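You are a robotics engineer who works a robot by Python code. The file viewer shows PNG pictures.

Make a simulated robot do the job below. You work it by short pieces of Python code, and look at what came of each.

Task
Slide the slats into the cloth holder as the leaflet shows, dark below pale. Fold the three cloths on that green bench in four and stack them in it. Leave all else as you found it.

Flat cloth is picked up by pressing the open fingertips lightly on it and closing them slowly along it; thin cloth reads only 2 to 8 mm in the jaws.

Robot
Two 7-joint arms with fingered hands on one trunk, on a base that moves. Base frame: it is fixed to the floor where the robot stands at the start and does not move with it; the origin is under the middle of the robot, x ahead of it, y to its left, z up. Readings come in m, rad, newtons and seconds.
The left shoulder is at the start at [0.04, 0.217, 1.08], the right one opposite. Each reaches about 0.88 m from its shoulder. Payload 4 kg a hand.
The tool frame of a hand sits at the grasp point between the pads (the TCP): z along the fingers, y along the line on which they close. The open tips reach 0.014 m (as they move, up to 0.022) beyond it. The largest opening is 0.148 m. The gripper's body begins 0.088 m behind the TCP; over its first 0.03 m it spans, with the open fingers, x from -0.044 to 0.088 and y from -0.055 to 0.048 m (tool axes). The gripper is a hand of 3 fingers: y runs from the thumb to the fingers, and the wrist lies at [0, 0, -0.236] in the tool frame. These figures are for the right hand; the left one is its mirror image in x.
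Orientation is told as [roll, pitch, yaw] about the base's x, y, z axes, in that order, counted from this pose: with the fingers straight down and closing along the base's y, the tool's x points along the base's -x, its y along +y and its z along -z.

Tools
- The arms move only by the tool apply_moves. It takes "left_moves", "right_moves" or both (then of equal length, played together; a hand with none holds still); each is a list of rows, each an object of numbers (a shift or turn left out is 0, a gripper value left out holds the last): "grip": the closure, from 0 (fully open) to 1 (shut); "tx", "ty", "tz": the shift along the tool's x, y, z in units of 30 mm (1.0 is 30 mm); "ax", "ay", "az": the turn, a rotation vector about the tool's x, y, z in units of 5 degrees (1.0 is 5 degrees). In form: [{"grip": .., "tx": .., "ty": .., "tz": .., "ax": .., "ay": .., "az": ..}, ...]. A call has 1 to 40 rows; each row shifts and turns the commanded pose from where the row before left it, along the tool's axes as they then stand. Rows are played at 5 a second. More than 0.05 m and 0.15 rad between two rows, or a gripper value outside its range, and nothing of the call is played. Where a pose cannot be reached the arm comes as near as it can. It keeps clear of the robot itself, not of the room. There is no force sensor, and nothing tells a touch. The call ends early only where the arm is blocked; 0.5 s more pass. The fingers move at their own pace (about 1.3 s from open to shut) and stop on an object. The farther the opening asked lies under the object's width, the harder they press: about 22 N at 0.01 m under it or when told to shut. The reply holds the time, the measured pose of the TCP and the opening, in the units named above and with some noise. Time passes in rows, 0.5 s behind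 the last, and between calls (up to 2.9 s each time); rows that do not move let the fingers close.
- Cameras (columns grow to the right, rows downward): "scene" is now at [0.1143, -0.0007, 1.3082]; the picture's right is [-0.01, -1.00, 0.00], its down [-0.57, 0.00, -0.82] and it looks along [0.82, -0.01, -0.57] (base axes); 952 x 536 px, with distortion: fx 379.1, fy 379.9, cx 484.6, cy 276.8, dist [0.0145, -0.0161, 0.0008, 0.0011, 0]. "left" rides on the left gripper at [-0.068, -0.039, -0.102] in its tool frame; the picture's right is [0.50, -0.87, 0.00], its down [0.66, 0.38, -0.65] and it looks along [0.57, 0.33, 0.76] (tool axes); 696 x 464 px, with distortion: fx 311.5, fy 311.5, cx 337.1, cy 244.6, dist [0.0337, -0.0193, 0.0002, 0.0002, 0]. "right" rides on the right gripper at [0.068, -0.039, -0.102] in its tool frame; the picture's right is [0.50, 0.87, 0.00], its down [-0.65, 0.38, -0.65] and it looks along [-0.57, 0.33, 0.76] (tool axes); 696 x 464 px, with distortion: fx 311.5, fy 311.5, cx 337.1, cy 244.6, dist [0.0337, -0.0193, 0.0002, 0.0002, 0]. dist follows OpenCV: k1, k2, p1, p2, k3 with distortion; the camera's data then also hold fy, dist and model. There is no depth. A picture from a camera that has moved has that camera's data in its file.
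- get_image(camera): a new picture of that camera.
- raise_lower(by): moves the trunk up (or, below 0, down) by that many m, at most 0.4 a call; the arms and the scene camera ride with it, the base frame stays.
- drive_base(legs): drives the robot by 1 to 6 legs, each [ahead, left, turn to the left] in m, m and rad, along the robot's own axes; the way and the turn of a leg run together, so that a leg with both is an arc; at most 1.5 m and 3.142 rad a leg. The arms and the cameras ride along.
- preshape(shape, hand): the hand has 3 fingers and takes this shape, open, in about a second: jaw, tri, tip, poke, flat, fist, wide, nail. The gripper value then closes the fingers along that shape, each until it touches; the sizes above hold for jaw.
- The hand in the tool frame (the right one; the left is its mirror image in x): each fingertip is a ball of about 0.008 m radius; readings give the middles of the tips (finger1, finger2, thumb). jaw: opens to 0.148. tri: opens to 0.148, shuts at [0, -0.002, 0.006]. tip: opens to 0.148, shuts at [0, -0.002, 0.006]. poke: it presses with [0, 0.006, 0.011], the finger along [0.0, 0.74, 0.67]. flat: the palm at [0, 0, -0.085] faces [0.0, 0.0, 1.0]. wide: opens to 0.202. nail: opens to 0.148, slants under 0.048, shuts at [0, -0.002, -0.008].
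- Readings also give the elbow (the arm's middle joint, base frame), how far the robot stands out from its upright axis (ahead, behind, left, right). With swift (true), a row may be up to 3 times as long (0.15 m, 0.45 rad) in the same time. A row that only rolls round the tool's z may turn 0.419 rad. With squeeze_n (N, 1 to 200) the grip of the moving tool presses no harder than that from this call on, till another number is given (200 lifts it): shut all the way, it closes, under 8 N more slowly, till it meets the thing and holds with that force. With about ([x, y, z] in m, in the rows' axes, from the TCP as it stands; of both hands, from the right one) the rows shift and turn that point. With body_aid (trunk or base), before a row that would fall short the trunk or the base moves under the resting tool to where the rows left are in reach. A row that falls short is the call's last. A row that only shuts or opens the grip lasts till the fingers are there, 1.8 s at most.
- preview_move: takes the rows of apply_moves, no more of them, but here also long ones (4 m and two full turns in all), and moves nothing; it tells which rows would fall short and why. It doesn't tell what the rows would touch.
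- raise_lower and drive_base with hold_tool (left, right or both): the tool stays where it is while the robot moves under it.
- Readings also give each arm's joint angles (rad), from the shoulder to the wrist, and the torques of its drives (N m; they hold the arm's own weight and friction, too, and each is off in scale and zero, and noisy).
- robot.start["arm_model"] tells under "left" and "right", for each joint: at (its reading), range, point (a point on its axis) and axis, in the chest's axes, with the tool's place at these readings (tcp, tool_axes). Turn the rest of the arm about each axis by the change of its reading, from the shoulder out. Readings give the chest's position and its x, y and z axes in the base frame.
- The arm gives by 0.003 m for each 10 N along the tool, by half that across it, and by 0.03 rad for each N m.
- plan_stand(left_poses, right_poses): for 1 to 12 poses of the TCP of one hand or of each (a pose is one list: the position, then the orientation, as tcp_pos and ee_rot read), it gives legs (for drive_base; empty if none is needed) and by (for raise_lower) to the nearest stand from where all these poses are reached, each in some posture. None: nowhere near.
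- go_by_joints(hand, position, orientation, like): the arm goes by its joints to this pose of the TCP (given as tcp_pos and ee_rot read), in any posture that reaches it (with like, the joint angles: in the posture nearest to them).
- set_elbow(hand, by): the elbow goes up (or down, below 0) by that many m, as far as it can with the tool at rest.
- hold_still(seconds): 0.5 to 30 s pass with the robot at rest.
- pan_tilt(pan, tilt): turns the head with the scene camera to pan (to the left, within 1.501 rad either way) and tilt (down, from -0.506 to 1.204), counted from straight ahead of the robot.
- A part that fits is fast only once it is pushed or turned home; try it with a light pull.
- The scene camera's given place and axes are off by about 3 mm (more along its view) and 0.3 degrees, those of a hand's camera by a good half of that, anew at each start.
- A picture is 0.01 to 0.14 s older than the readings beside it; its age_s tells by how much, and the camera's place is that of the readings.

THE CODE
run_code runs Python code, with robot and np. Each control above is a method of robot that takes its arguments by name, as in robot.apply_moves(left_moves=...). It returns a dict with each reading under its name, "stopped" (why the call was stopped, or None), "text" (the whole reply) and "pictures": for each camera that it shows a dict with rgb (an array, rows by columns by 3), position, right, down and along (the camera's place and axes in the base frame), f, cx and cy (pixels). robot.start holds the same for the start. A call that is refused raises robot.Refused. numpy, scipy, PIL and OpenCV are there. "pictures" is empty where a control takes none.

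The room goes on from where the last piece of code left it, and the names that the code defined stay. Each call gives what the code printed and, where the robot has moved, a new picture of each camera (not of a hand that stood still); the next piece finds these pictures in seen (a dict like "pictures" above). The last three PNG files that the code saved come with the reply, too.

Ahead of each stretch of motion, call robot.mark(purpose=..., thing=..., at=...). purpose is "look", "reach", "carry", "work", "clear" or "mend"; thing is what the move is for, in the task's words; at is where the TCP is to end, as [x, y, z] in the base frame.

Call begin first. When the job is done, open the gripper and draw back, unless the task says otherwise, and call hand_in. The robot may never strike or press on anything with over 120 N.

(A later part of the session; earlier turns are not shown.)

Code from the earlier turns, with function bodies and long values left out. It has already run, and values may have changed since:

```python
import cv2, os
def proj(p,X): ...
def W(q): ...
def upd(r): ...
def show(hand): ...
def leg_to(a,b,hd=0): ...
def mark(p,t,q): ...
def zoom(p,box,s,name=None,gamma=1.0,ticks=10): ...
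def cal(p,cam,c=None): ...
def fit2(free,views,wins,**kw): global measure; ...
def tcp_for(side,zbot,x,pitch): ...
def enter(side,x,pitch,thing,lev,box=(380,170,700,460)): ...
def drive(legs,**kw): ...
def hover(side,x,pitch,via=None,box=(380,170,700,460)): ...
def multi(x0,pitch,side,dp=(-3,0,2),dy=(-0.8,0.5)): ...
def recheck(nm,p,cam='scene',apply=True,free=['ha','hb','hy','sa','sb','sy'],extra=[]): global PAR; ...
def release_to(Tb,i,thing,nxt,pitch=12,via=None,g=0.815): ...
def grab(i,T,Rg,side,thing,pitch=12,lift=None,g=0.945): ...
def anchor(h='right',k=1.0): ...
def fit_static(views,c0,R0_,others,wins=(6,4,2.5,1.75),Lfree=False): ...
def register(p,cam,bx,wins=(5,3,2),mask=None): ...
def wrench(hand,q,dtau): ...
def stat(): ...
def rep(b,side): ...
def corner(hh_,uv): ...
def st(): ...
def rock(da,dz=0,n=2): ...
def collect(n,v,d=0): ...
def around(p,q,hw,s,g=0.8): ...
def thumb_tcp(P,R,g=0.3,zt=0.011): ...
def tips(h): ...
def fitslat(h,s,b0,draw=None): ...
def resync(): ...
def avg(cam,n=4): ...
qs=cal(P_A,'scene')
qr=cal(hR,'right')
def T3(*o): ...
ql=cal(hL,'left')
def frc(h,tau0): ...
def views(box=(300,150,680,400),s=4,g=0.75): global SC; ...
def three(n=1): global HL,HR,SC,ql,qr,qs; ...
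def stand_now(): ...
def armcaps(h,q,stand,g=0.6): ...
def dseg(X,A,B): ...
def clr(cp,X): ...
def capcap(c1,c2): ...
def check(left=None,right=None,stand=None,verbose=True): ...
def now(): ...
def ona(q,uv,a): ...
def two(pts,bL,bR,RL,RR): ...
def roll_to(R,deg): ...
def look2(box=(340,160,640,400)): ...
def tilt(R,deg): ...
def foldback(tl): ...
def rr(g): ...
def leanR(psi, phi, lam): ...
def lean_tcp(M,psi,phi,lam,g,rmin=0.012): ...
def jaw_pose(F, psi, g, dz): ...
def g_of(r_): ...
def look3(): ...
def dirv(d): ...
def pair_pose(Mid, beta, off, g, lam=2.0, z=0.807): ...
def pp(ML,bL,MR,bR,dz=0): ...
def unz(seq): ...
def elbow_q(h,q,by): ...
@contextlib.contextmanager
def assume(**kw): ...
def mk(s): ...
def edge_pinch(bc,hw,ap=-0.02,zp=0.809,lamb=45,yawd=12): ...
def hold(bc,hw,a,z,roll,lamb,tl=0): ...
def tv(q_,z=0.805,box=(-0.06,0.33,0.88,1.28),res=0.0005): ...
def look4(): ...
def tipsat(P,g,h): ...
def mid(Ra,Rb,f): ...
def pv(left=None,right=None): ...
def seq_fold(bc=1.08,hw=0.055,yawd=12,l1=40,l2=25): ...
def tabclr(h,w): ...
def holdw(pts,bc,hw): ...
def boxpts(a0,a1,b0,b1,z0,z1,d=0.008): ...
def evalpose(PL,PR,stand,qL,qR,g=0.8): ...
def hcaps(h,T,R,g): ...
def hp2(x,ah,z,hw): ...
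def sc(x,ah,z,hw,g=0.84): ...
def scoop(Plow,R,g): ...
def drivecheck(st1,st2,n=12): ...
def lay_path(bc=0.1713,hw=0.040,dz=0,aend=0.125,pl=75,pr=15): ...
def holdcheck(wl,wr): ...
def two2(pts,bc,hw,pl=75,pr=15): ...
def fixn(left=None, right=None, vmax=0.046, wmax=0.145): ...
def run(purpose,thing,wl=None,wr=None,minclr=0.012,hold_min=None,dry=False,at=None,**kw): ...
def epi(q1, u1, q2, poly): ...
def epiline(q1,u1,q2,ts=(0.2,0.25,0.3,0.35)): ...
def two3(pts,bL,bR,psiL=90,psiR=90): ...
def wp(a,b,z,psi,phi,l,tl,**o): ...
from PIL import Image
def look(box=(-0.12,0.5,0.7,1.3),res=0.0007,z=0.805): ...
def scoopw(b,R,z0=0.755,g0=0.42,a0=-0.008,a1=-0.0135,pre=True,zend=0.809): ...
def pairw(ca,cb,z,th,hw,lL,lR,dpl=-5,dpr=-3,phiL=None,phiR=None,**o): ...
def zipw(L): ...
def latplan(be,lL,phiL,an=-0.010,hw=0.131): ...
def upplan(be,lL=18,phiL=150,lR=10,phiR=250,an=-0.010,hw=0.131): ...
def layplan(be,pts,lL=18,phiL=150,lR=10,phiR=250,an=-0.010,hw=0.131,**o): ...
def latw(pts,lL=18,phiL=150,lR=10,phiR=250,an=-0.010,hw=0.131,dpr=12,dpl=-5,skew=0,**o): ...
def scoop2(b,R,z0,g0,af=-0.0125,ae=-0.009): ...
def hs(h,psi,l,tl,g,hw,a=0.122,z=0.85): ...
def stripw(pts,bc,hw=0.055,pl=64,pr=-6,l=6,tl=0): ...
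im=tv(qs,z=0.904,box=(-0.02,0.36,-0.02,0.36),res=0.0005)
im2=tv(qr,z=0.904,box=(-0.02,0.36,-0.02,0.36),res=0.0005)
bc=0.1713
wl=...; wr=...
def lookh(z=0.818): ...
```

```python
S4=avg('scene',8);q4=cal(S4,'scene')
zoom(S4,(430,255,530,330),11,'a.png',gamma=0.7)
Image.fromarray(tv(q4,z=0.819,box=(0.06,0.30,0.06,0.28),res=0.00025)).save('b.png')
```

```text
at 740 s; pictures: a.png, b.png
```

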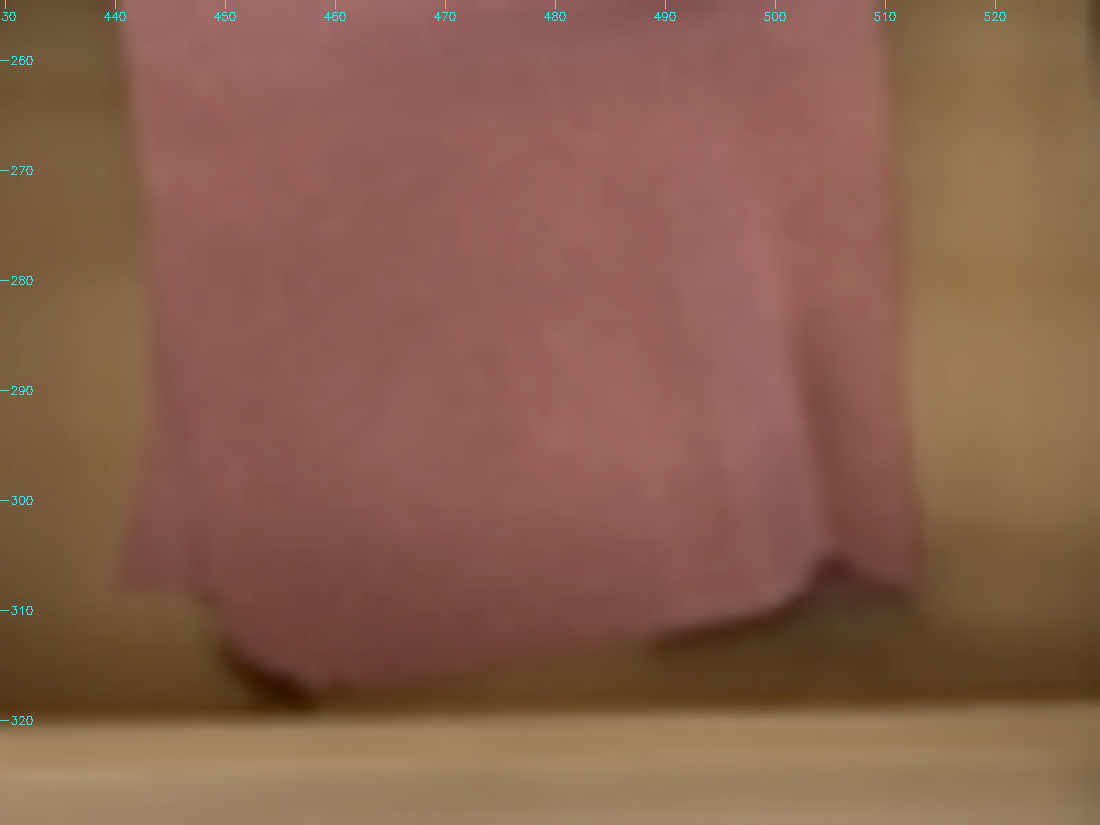

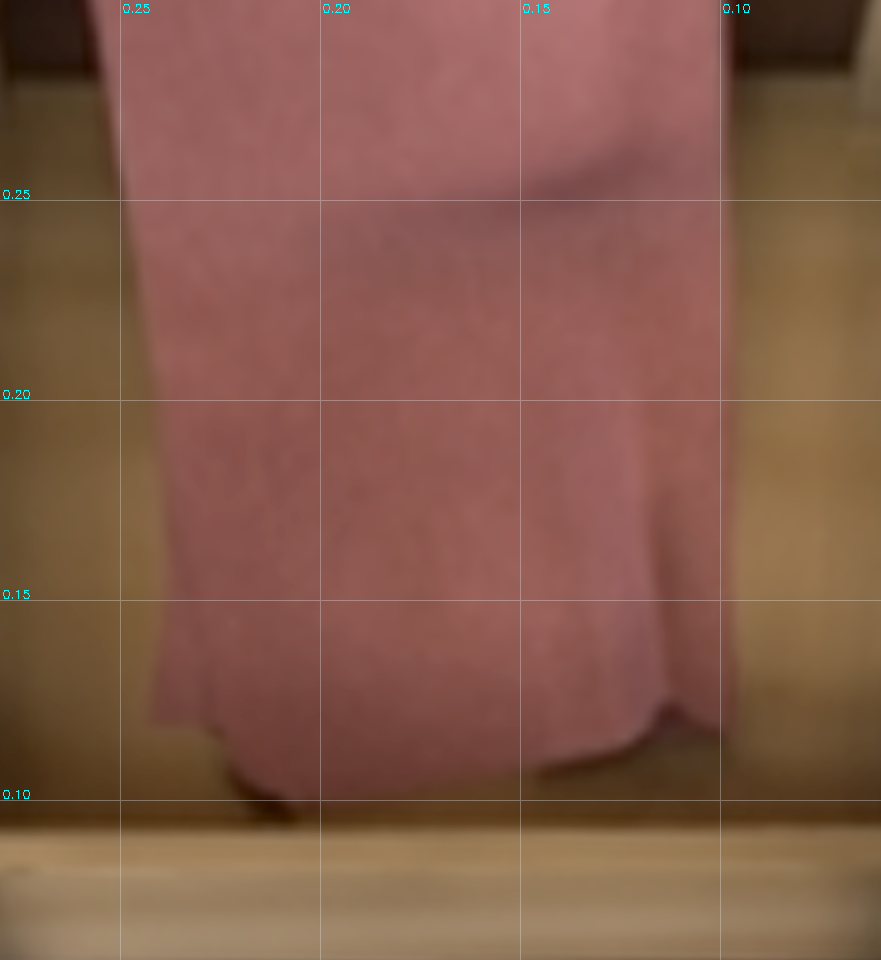

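```python
wl,wr=stripw([(0.25,0.942,dict(n=2)),(0.19,0.93,dict(n=3,pl=76,pr=10,l=6.5)),(0.148,0.897,dict(n=3,pl=92,pr=30,l=6,bc=0.170)),(0.123,0.853,dict(n=3,pl=100,pr=40,l=6,bc=0.169))],0.172,hw=0.051,l=7)
fixn(wl,wr);print(holdcheck(wl,wr))
print(run('work','pink cloth',wl,wr,minclr=0.005,hold_min=0.002))
lookh()
```

```text
[array([0.034, 0.031, 0.043, 0.047, 0.044, 0.036, 0.029, 0.021, 0.013, 0.011, 0.012]), array([0.034, 0.031, 0.044, 0.047, 0.044, 0.036, 0.028, 0.019, 0.009, 0.006, 0.007])]
11 rows; min {'L-tote': (0.842, 10), 'L-leaf': (0.026, 10), 'R-leaf': (0.181, 10), 'R-tote': (1.109, 10), 'L-R': (0.008, 10), 'ikL': (-0.0, 2), 'ikR': (-0.0, 2), 'jmL': (0.211, 10), 'jmR': (0.507, 0)} q [ 1.61  0.24 -2.35  1.63 -1.75  0.81  1.33] [ 1.44  0.27 -2.06  1.57  1.76 -1.12 -0.62]
holder [0.011 0.006]
left [0.1226 0.2203 0.8538] [ 0.82  6.28 99.91] gap 0.0 q [ 1.56  0.31 -2.22  1.65 -1.88  0.94  1.3 ]
   err mm [-0.4  0.3  0.8] deg [-0.33 -0.07 -0.13]
right [0.1241 0.1211 0.854 ] [ 4.58 -4.19 39.49] gap 0.0 q [ 1.48  0.25 -2.08  1.58  1.77 -1.09 -0.61]
   err mm [1.1 3.1 1. ] deg [ 0.2  -0.07 -0.35]
True
at 743 s; pictures: scene, right, left, b.png
```

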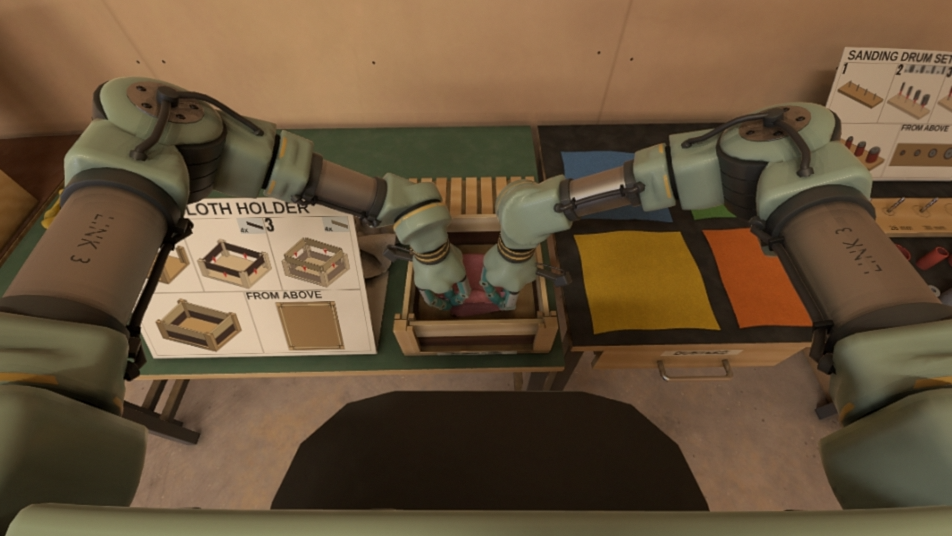

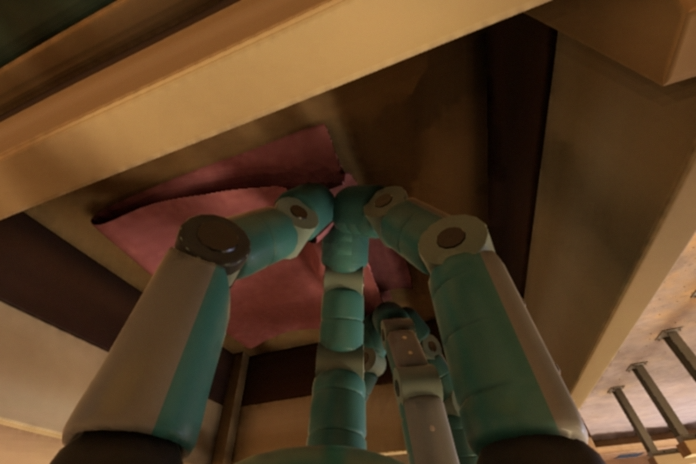

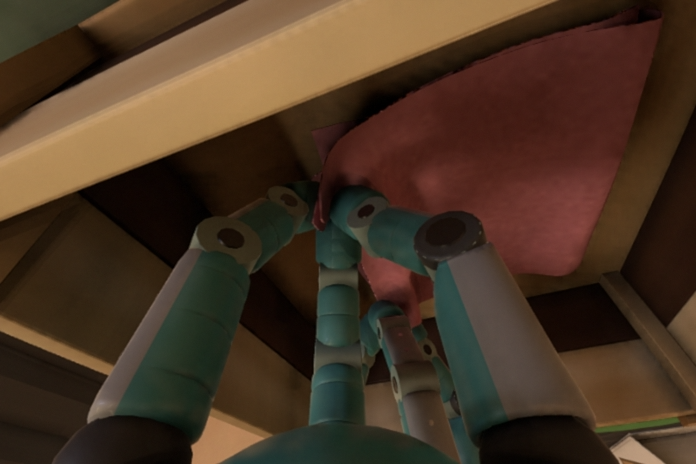

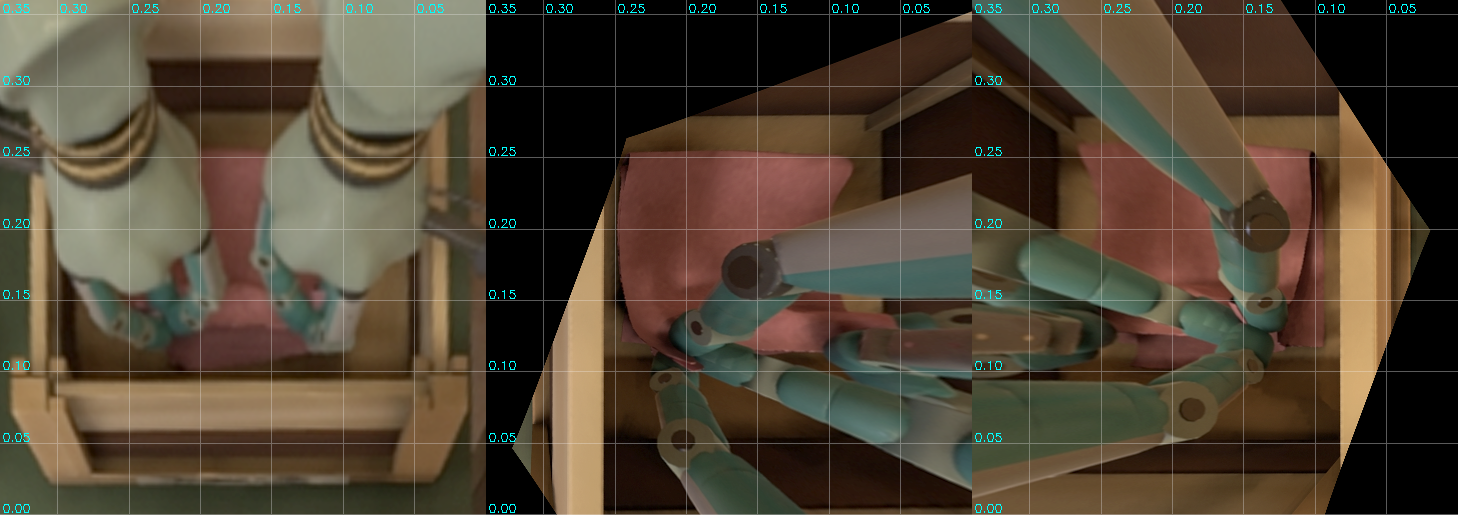

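```python
K=dict(pl=100,pr=40,l=6,bc=0.169)
wl,wr=stripw([(0.120,0.851,dict(n=1,**K)),(0.120,0.853,dict(n=3,g=0.8,**K)),(0.117,0.885,dict(n=3,**K)),(0.11,0.94,dict(n=2,hw=0.06,**K)),(0.06,1.03,dict(n=3,hw=0.10,pl=90,pr=40,l=6,bc=0.15))],0.169,hw=0.052,l=6)
fixn(wl,wr);print(holdcheck(wl,wr))
print(run('clear','pink cloth',wl,wr,minclr=0.004,hold_min=0.002))
lookh(0.825)
```

```text
[array([0.011, 0.011, 0.01 , 0.009, 0.009, 0.01 , 0.015, 0.03 , 0.04 , 0.052, 0.074, 0.103]), array([0.007, 0.006, 0.004, 0.003, 0.002, 0.005, 0.012, 0.026, 0.036, 0.049, 0.074, 0.103])]
12 rows; min {'L-tote': (0.817, 0), 'L-leaf': (0.012, 7), 'R-leaf': (0.175, 6), 'R-tote': (1.107, 3), 'L-R': (0.009, 3), 'ikL': (-0.0, 6), 'ikR': (-0.0, 4), 'jmL': (0.337, 0), 'jmR': (0.43, 11)} q [ 1.95  0.48 -2.16  2.09 -1.75  1.12  1.19] [ 1.88  0.53 -2.07  2.08  2.01 -1.23 -0.48]
holder [0.011 0.006]
left [0.057  0.2532 1.0282] [-0.22  6.04 90.27] gap 0.0291 q [ 1.97  0.5  -2.16  2.13 -1.77  1.12  1.22]
   err mm [-3.   3.2 -1.8] deg [-0.04 -0.01  0.28]
right [0.0633 0.0506 1.028 ] [ 4.59 -3.96 39.8 ] gap 0.0311 q [ 1.88  0.53 -2.05  2.09  2.01 -1.25 -0.47]
   err mm [ 3.3  0.6 -2. ] deg [ 0.06  0.12 -0.04]
True
at 747 s; pictures: scene, right, left, b.png
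```

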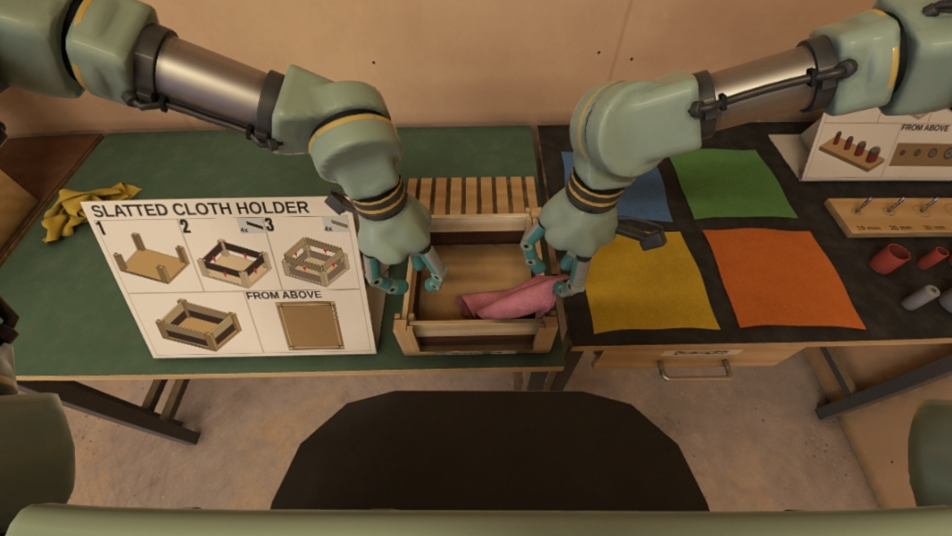

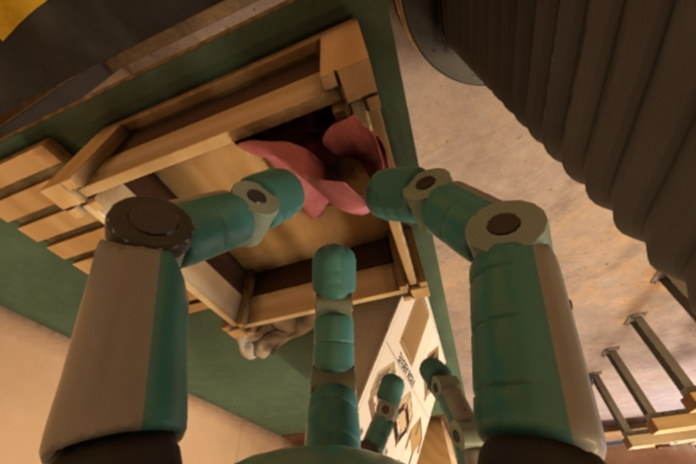

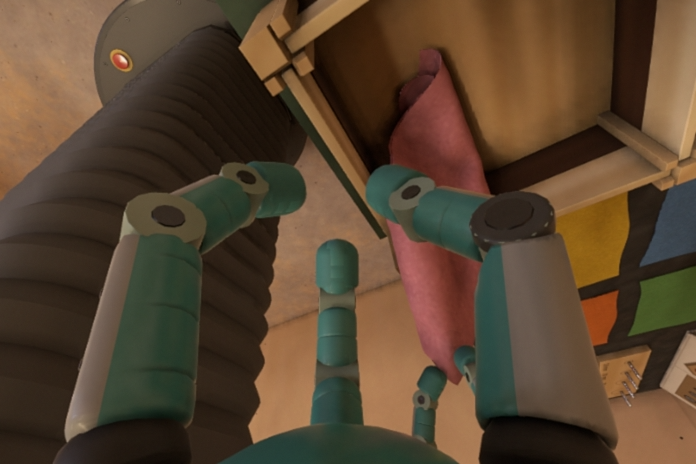

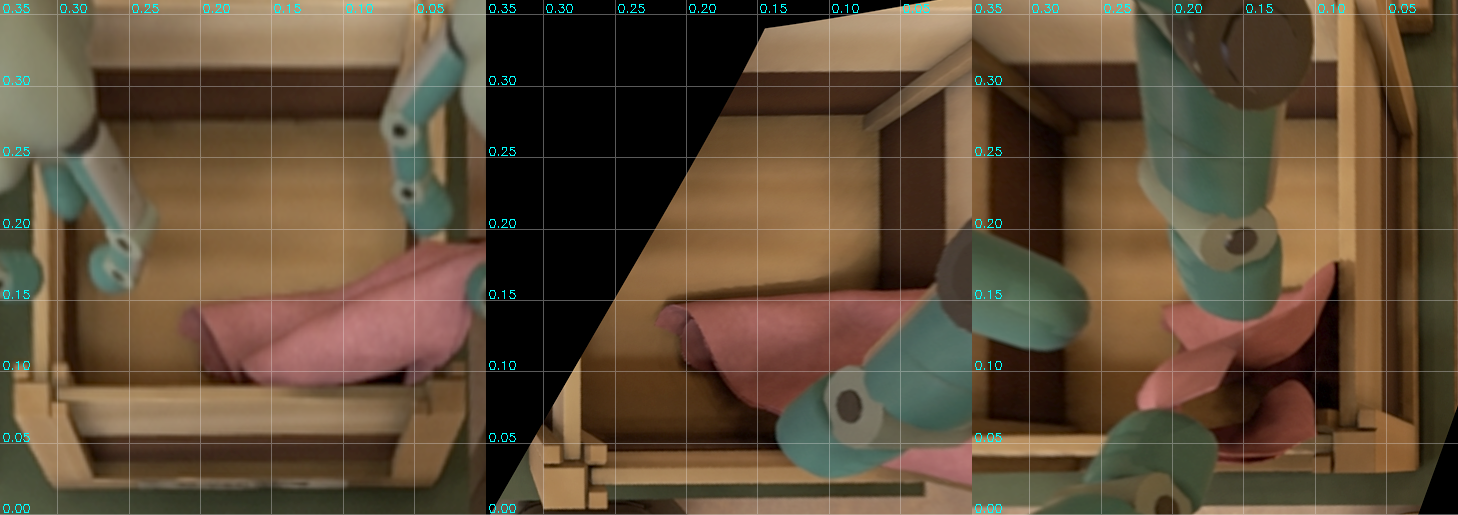

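```python
three(4)
zoom(HR,(220,90,450,250),5.5,'a.png',gamma=0.7,ticks=20)
zoom(HL,(360,20,520,440),2.6,'b.png',gamma=0.7,ticks=20)
zoom(SC,(440,230,620,340),7,'c.png',gamma=0.7)
print(tips('right'))
```

```text
[[0.0398 0.0479 1.0217]
 [0.0713 0.0728 1.0242]
 [0.0781 0.0338 1.0196]]
at 747 s; pictures: a.png, b.png, c.png
```

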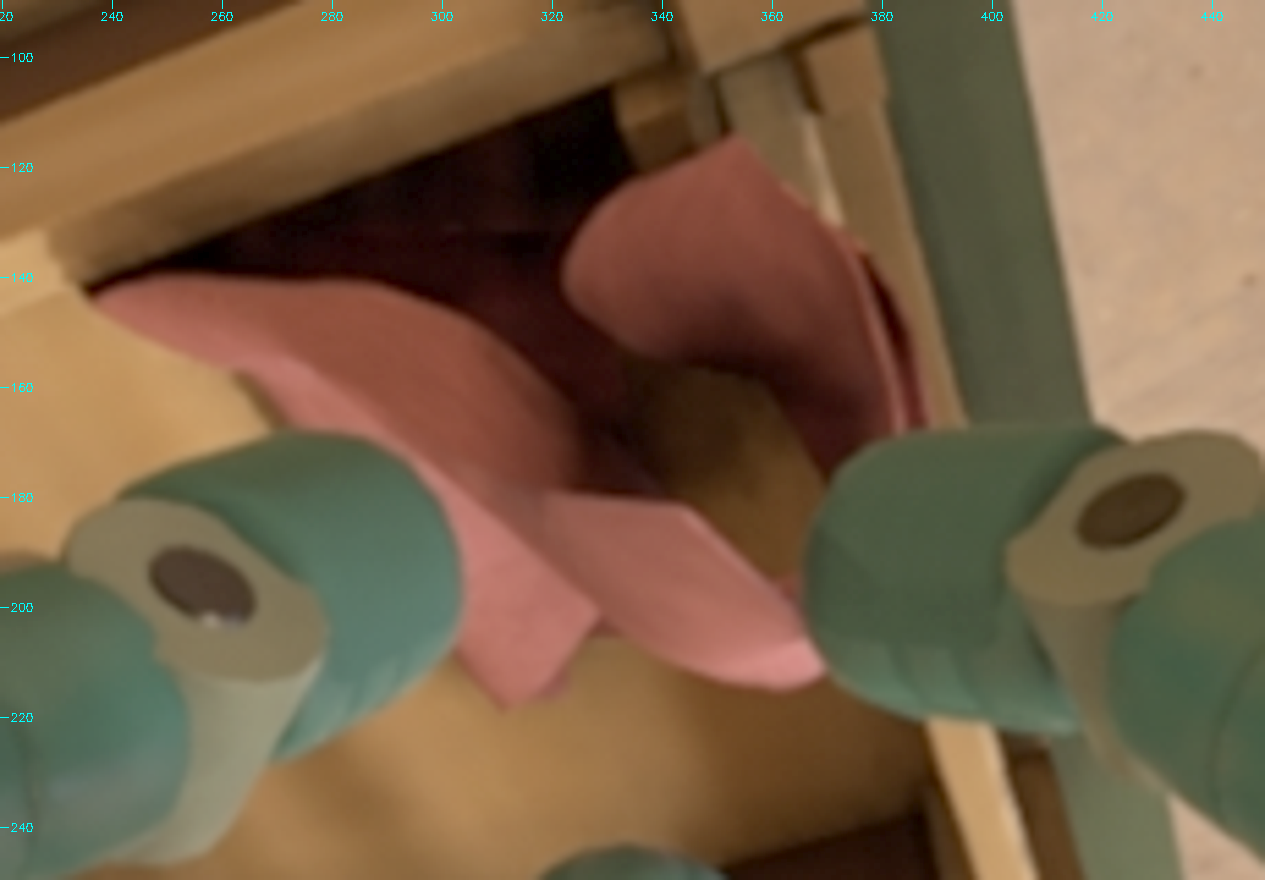

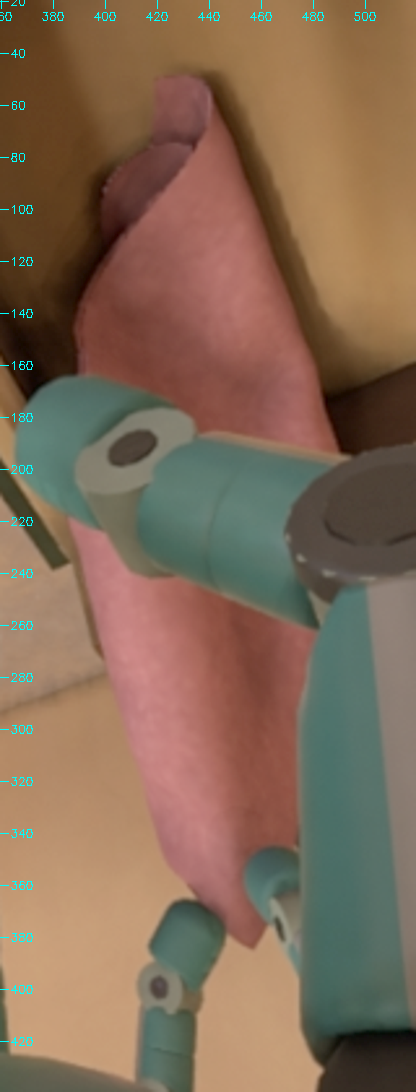

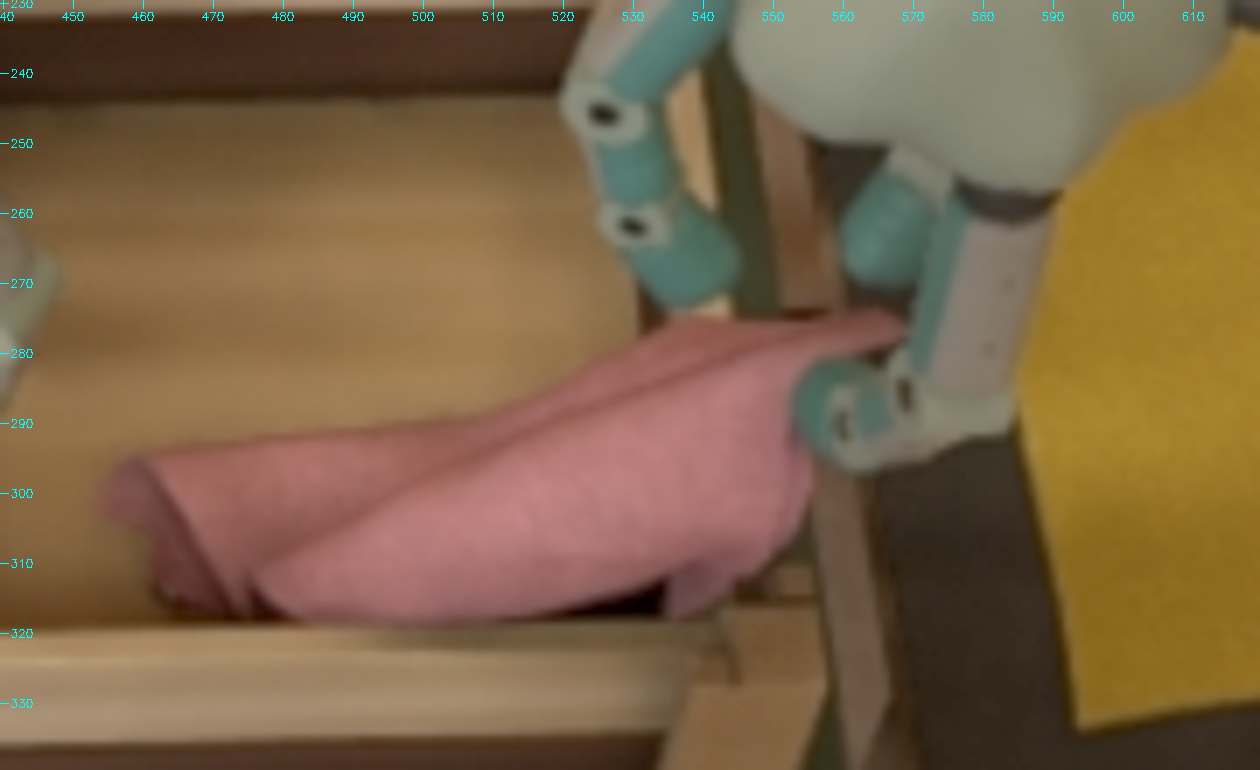

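```python
print('tip',T3((qs,(569,276)),(ql,(456,384)),(qr,(354,114))))
print('sc',T3((qs,(537,275)),(qr,(322,140))))
for u in [(335,122),(323,138),(365,125),(375,138),(382,155),(385,165)]:
    print(u,epi(qr,u,qs,[(569,276),(565,274),(537,275)]),epi(qr,u,qs,[(569,278),(555,295),(553,305),(545,312)]),epi(qr,u,ql,[(456,384),(424,350),(408,300),(390,220)]))
print(T3((qs,(476,312)),(qr,(352,214))),T3((qs,(455,302)),(ql,(419,50))))
```

```text
tip (array([0.0495, 0.022 , 1.0196]), [array([6.4, 4.6]), array([-1.7, -2.4]), array([-12.5,  33.7])])
sc (array([0.0812, 0.0587, 0.9613]), [array([6. , 9.2]), array([-15.1,  27.7])])
(335, 122) (array([0.0506, 0.0193, 1.0044]), np.float64(11.3)) (array([0.0574, 0.0422, 0.9537]), np.float64(0.1)) (array([0.0487, 0.0132, 1.018 ]), np.float64(0.2))
(323, 138) (array([0.057 , 0.0232, 1.0056]), np.float64(6.3)) (array([0.0617, 0.0351, 0.9812]), np.float64(0.1)) (array([0.0542, 0.016 , 1.0202]), np.float64(5.3))
(365, 125) (array([0.0397, 0.0195, 1.0146]), np.float64(14.8)) (array([0.0426, 0.051 , 0.951 ]), np.float64(0.1)) (array([0.0402, 0.0252, 1.0029]), np.float64(0.1))
(375, 138) (array([0.0375, 0.0222, 1.0205]), np.float64(13.6)) (array([0.0387, 0.0486, 0.9727]), np.float64(0.1)) (array([0.0399, 0.0759, 0.9233]), np.float64(0.1))
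(382, 155) (array([0.0366, 0.0256, 1.0265]), np.float64(11.4)) (array([0.0373, 0.0497, 0.9879]), np.float64(0.1)) (array([0.0379, 0.0699, 0.9557]), np.float64(0.1))
(385, 165) (array([0.0365, 0.0277, 1.0296]), np.float64(9.9)) (array([0.0371, 0.0502, 0.9959]), np.float64(0.1)) (array([0.0374, 0.0622, 0.9781]), np.float64(0.1))
(array([0.081 , 0.1711, 0.8776]), [array([-0.7, -1.9]), array([ 2.4, -2.8])]) (array([0.1357, 0.2153, 0.81  ]), [array([-0.7,  0.8]), array([2.2, 0.9])])
at 747 s; pictures: none, as the robot has not moved
```

```python
X,e=T3((qs,(569,276)),(ql,(456,384)));print(X,e,proj(qr,W(X)))
epiline(qr,(354,114),qs,ts=(0.10,0.12,0.14,0.16,0.18,0.2,0.22,0.24))
epiline(qr,(354,114),ql,ts=(0.10,0.12,0.14,0.16,0.18,0.2,0.22,0.24))
epiline(ql,(456,384),qr,ts=(0.26,0.28,0.30,0.32,0.34))
epiline(ql,(456,384),qs,ts=(0.26,0.28,0.30,0.32,0.34))
print([proj(q,W(tips('right'))).round(0).tolist() for q in(qs,ql,qr)])
```

```text
[0.0525 0.0324 1.0258] [array([-0.2,  0.6]), array([1. , 0.5])] [343.7946 183.48  ]
   (354, 114) 0.1 [0.041 0.008 1.029] [587.6 281.7]
   (354, 114) 0.12 [0.042 0.016 1.011] [579.1 287.8]
   (354, 114) 0.14 [0.044 0.024 0.993] [571.1 293.6]
   (354, 114) 0.16 [0.045 0.032 0.975] [563.5 299.1]
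   (354, 114) 0.18 [0.046 0.041 0.956] [556.3 304.3]
   (354, 114) 0.2 [0.047 0.049 0.938] [549.5 309.3]
   (354, 114) 0.22 [0.049 0.057 0.92 ] [543.  313.9]
   (354, 114) 0.24 [0.05  0.065 0.902] [536.8 318.4]
   (354, 114) 0.1 [0.041 0.008 1.029] [452.5 399.2]
   (354, 114) 0.12 [0.042 0.016 1.011] [445.5 375.9]
   (354, 114) 0.14 [0.044 0.024 0.993] [438.8 353.9]
   (354, 114) 0.16 [0.045 0.032 0.975] [432.4 332.9]
   (354, 114) 0.18 [0.046 0.041 0.956] [426.3 312.8]
   (354, 114) 0.2 [0.047 0.049 0.938] [420.5 293.7]
   (354, 114) 0.22 [0.049 0.057 0.92 ] [415.  275.5]
   (354, 114) 0.24 [0.05  0.065 0.902] [409.7 258. ]
   (456, 384) 0.26 [0.06  0.087 1.043] [368.7 303.2]
   (456, 384) 0.28 [0.057 0.068 1.037] [361.6 266.7]
   (456, 384) 0.3 [0.054 0.049 1.031] [353.5 224.6]
   (456, 384) 0.32 [0.052 0.03  1.024] [344.  175.5]
   (456, 384) 0.34 [0.049 0.011 1.018] [332.8 117. ]
   (456, 384) 0.26 [0.06  0.087 1.043] [532.1 266.1]
   (456, 384) 0.28 [0.057 0.068 1.037] [545. 270.]
   (456, 384) 0.3 [0.054 0.049 1.031] [557.8 273.8]
   (456, 384) 0.32 [0.052 0.03  1.024] [570.3 277.6]
   (456, 384) 0.34 [0.049 0.011 1.018] [582.7 281.3]
[[[559.0, 286.0], [540.0, 267.0], [565.0, 265.0]], [[436.0, 378.0], [467.0, 361.0], [484.0, 370.0]], [[386.0, 198.0], [333.0, 260.0], [284.0, 196.0]]]
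at 747 s; pictures: none, as the robot has not moved
```

```python
R8=avg('right',8);L8=avg('left',8);S8=avg('scene',8)
a1=zoom(L8,(410,325,500,415),8,gamma=0.7);a2=zoom(S8,(530,255,590,315),12,gamma=0.7)
Image.fromarray(np.hstack([a1,a2])).save('a.png')
zoom(R8,(300,150,410,240),10,'b.png',gamma=0.6)
```

```text
at 747 s; pictures: a.png, b.png
```

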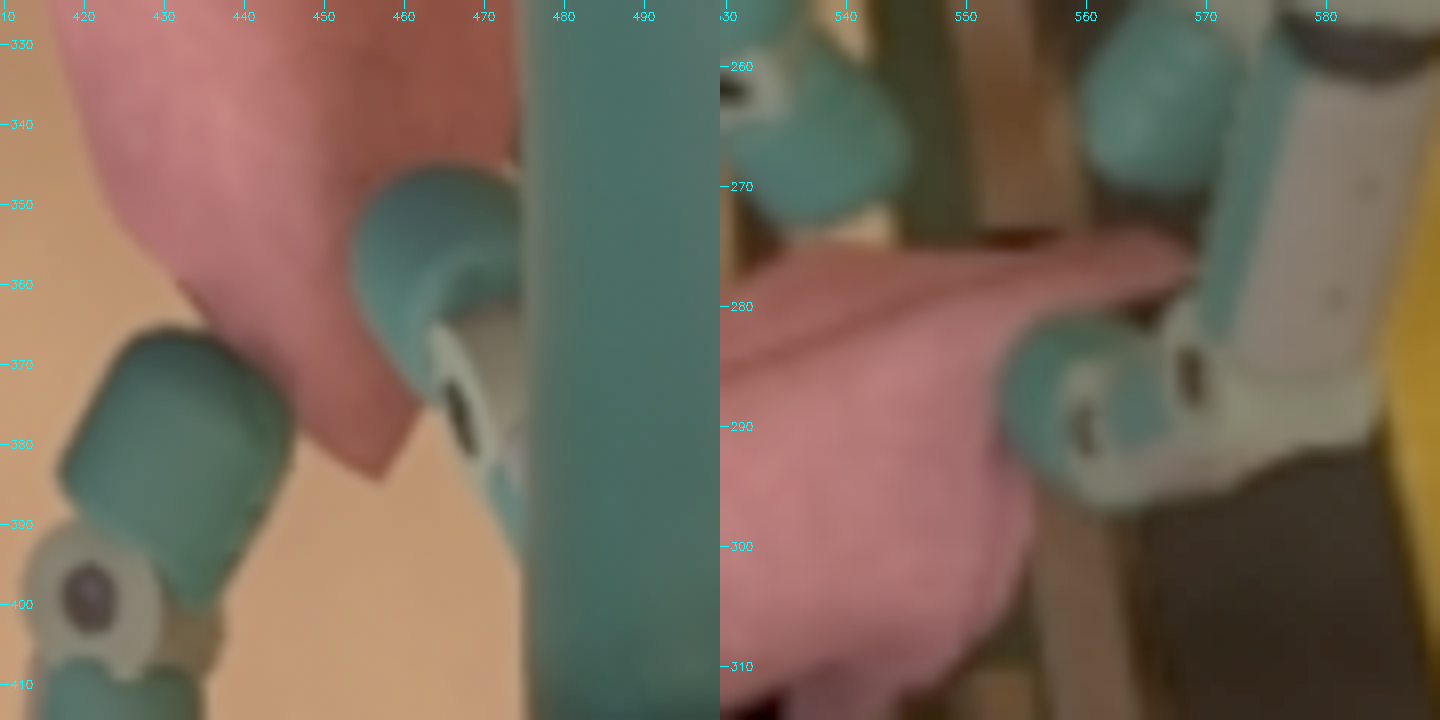

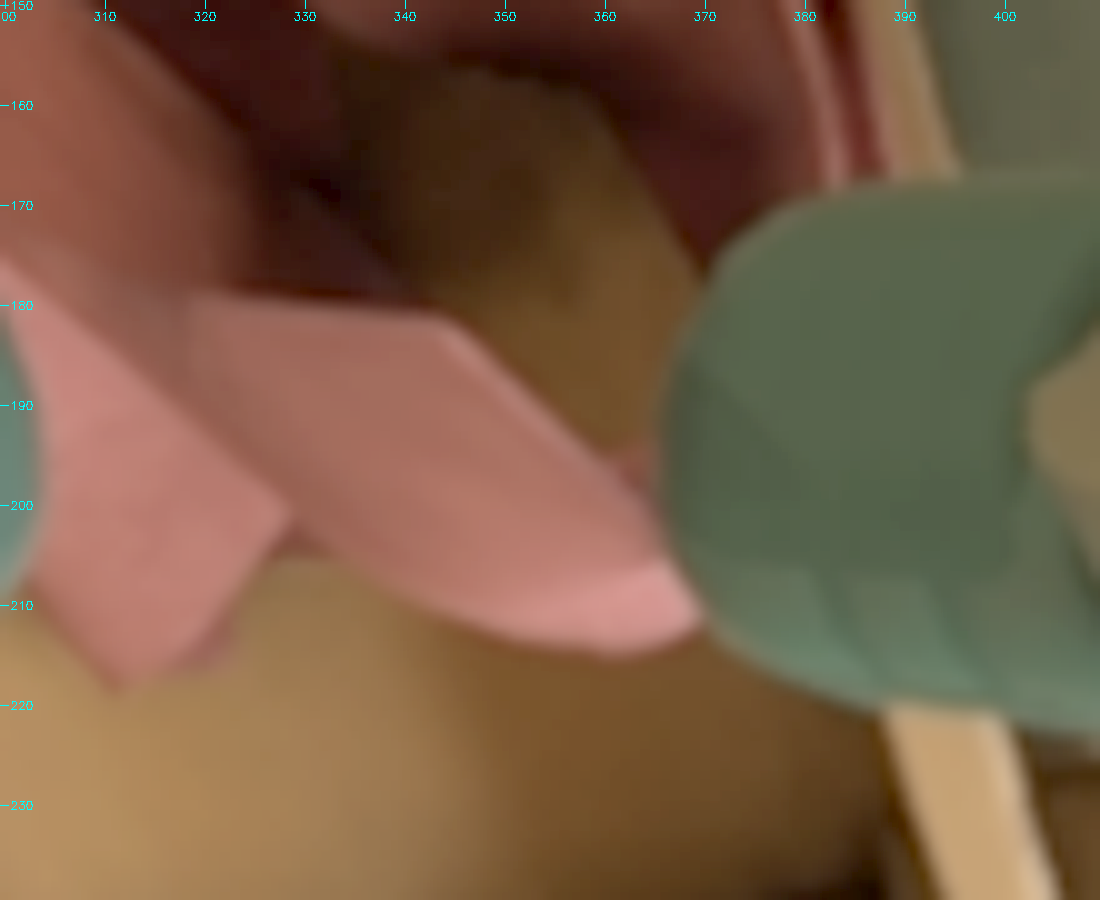

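```python
wr=[((0.06,0.046,1.024),None,dict(n=3,g=1.0)),(None,None,dict(n=1)),((0.075,0.075,1.12),leanR(20,268,10),dict(n=4)),((0.06,0.10,1.25),leanR(0,268,20),dict(n=4))]
wl=[(None,None,dict(n=3)),(None,None,dict(n=1)),((0.03,0.27,1.07),leanR(88,92,18),dict(n=4)),((0.0,0.30,1.12),leanR(86,100,40),dict(n=4,g=0.6))]
print(run('mend','pink cloth',wl,wr))
upd(robot.hold_still(seconds=1.5));three(2)
```

```text
12 rows; min {'L-tote': (0.678, 11), 'L-leaf': (0.081, 0), 'R-leaf': (0.258, 6), 'R-tote': (1.183, 6), 'L-R': (0.095, 0), 'ikL': (-0.0, 0), 'ikR': (-0.0, 0), 'jmL': (0.086, 11), 'jmR': (0.207, 11)} q [ 2.    1.17 -2.04  2.43 -1.56  0.84  0.85] [ 2.3   0.55 -1.95  1.92  2.66 -1.29 -0.06]
left [-0.0035  0.3022  1.1189] [-11.64  38.44  82.03] gap 0.0583 q [ 2.03  1.19 -2.05  2.45 -1.57  0.85  0.86]
   err mm [-3.5  2.2 -1.1] deg [ 0.12 -0.15  0.17]
right [0.06   0.0999 1.2486] [19.7 -0.6 -0.1] gap 0.0001 q [ 2.33  0.54 -1.96  1.93  2.67 -1.28 -0.07]
   err mm [-0.  -0.1 -1.4] deg [-0.28  0.08  0.01]
True
at 761 s; pictures: scene, right, left
```

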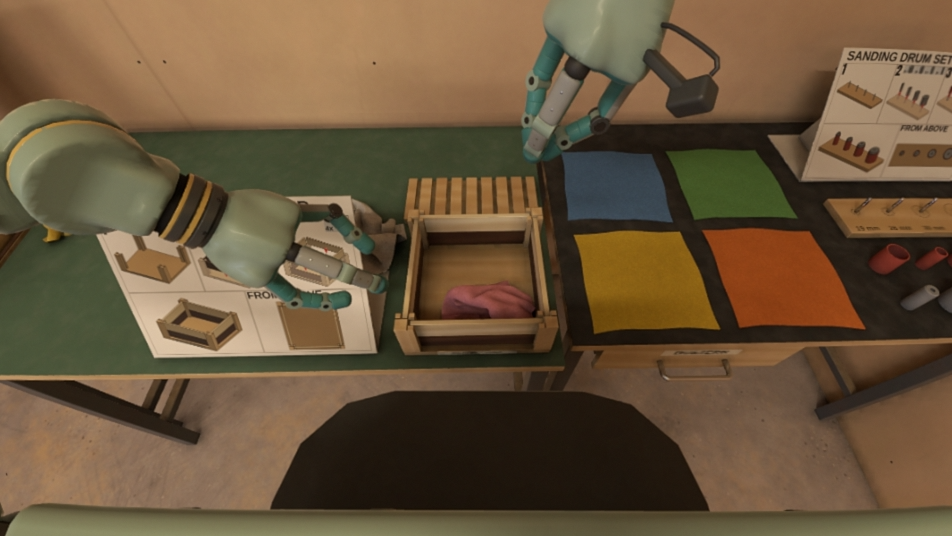

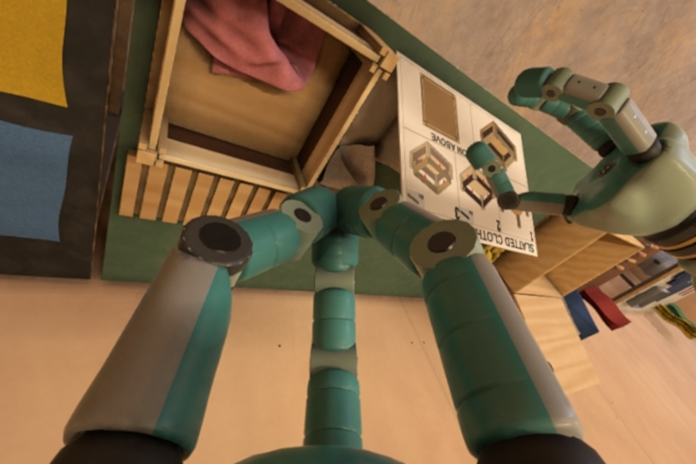

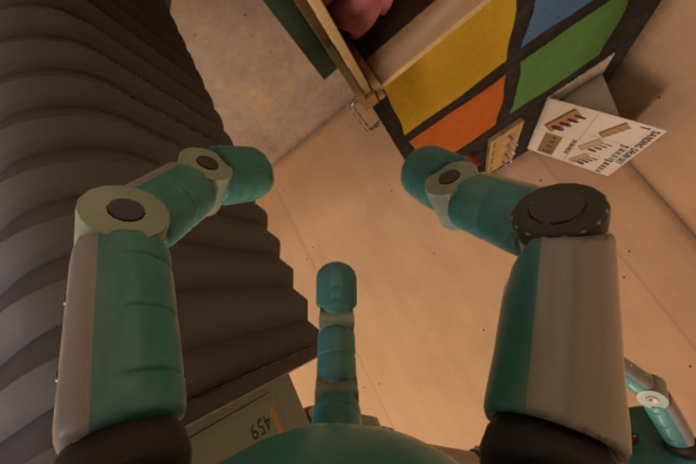

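```python
wr=[((0.12,0.14,1.02),leanR(0,268,5),dict(n=7,g=0.55))]
print(run('mend','pink cloth',None,wr))
three(4)
zoom(SC,(420,260,560,335),9,'a.png',gamma=0.7)
zoom(HR,(120,0,480,240),3.6,'b.png',gamma=0.7,ticks=20)
```

```text
7 rows; min {'L-tote': (0.677, 0), 'L-leaf': (0.155, 0), 'R-leaf': (0.171, 6), 'R-tote': (1.11, 6), 'L-R': (0.123, 5), 'ikL': (0.0, 0), 'ikR': (-0.0, 6), 'jmL': (0.061, 0), 'jmR': (0.284, 0)} q [ 2.03  1.19 -2.05  2.45 -1.57  0.85  0.87] [ 1.93  0.18 -2.2   1.72  2.21 -1.06  0.01]
right [0.1206 0.1423 1.0219] [ 5.04 -0.14  0.34] gap 0.0655 q [ 1.93  0.18 -2.18  1.73  2.2  -1.08  0.03]
   err mm [0.6 2.3 1.9] deg [0.05 0.04 0.35]
True
at 766 s; pictures: scene, right, a.png, b.png
```

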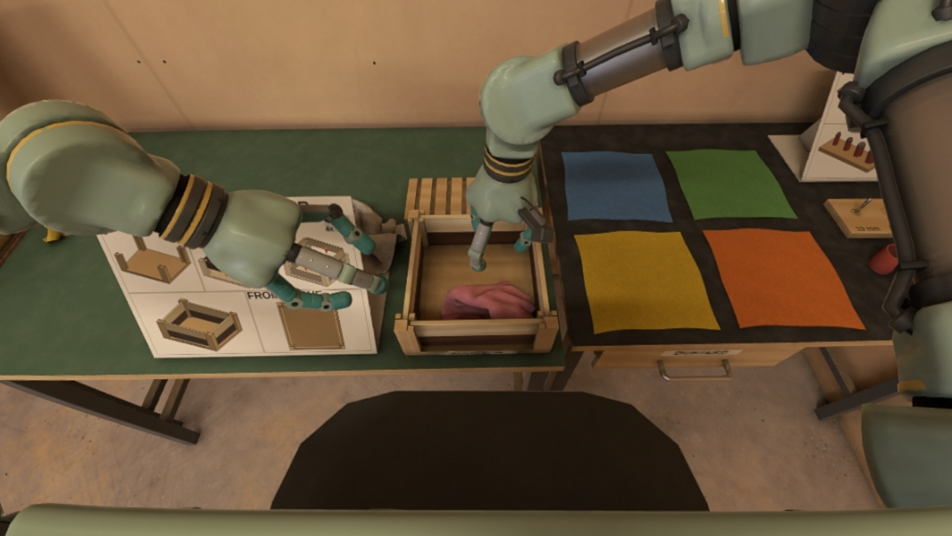

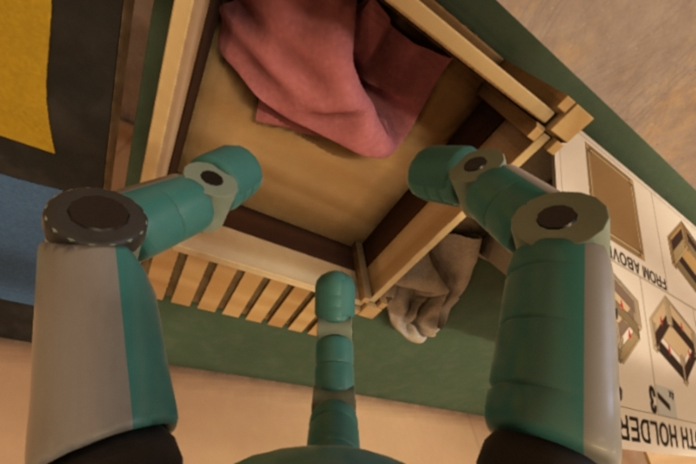

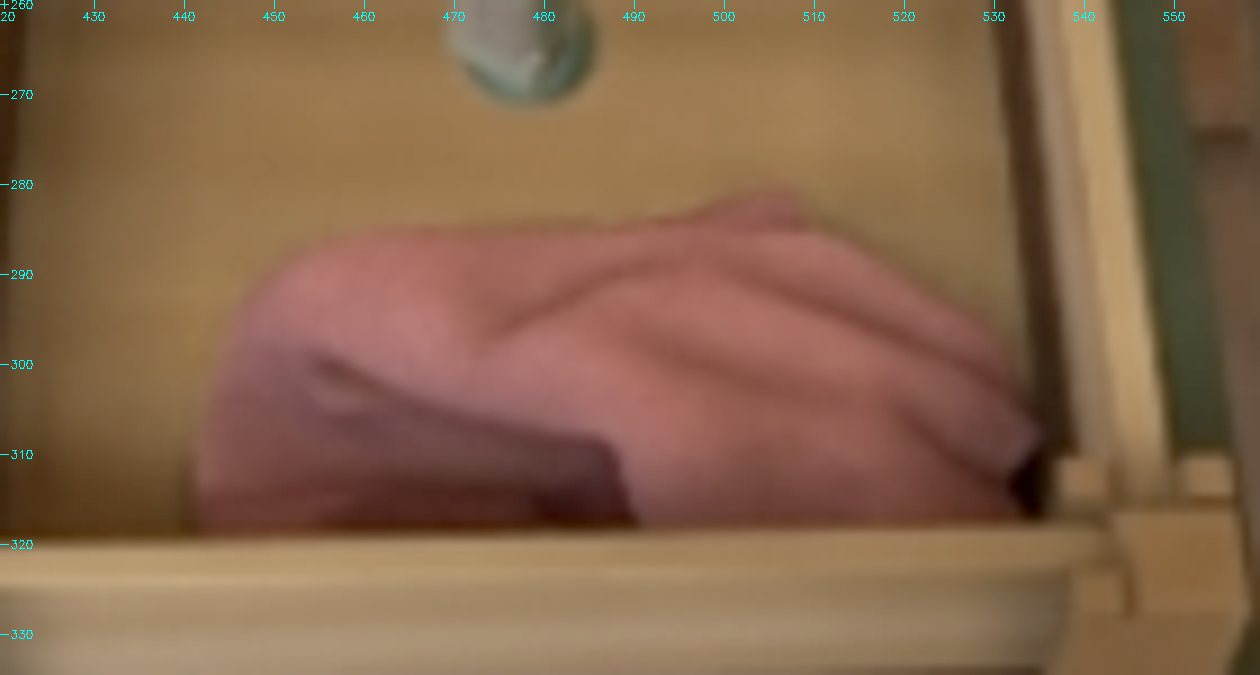

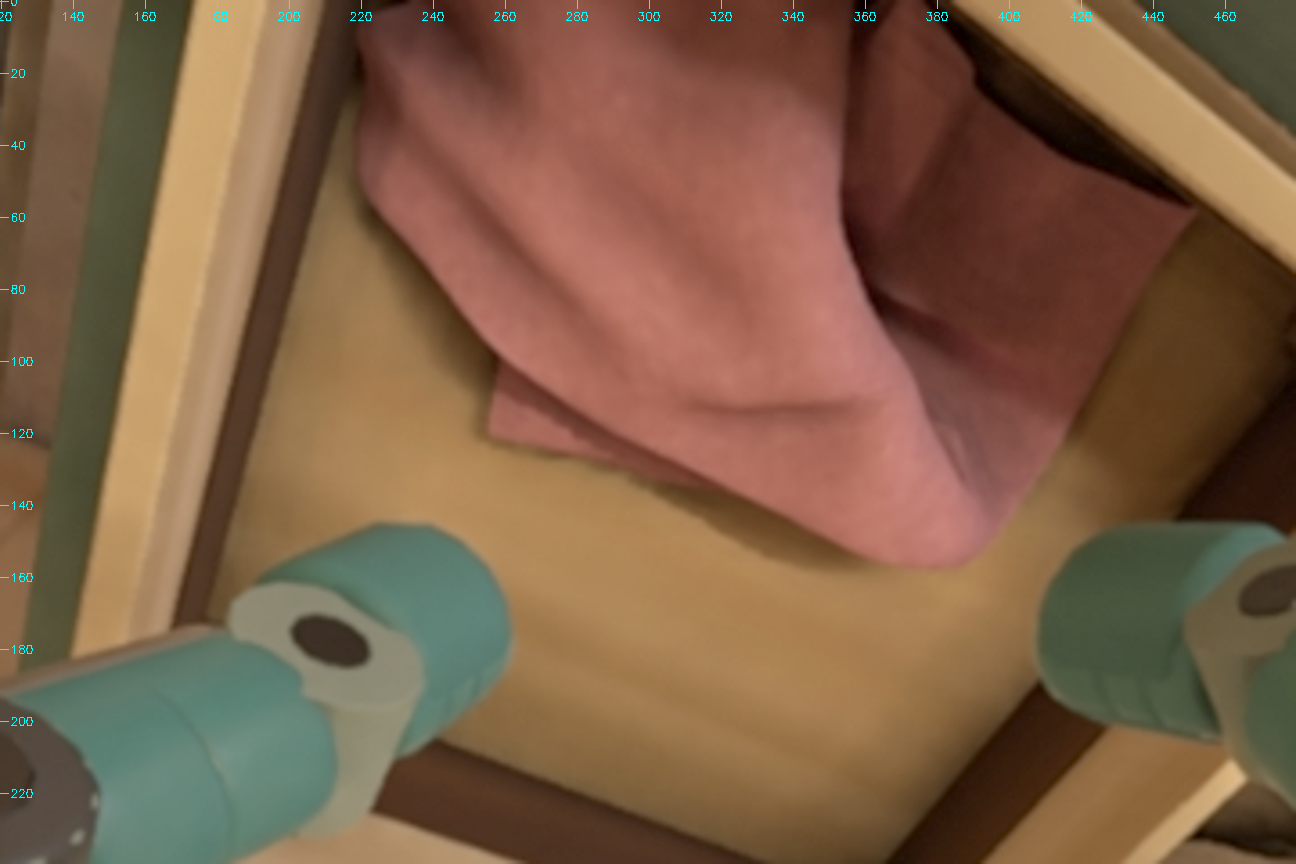

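```python
print(T3((qs,(473,298)),(qr,(311,113))),T3((qs,(507,280)),(qr,(255,121))),T3((qs,(487,308)),(qr,(353,58))),T3((qs,(520,305)),(qr,(258,30))),T3((qs,(455,286)),(qr,(378,157))))
Image.fromarray(np.hstack([tv(q,z=0.85,box=(0.03,0.23,0.04,0.27),res=0.0004) for q in(qs,qr)])).save('a.png')
```

```text
(array([0.1818, 0.1727, 0.7401]), [array([3.3, 2.3]), array([3.8, 7.3])]) (array([0.1805, 0.1074, 0.8242]), [array([-0.1, -0. ]), array([-0.1, -0.1])]) (array([0.0861, 0.1496, 0.874 ]), [array([0.7, 0.4]), array([1. , 2.1])]) (array([0.109 , 0.0861, 0.8445]), [array([0.3, 0. ]), array([0.6, 0.6])]) (array([0.1403, 0.2114, 0.8662]), [array([0.1, 0.1]), array([0. , 0.3])])
at 766 s; pictures: a.png
```

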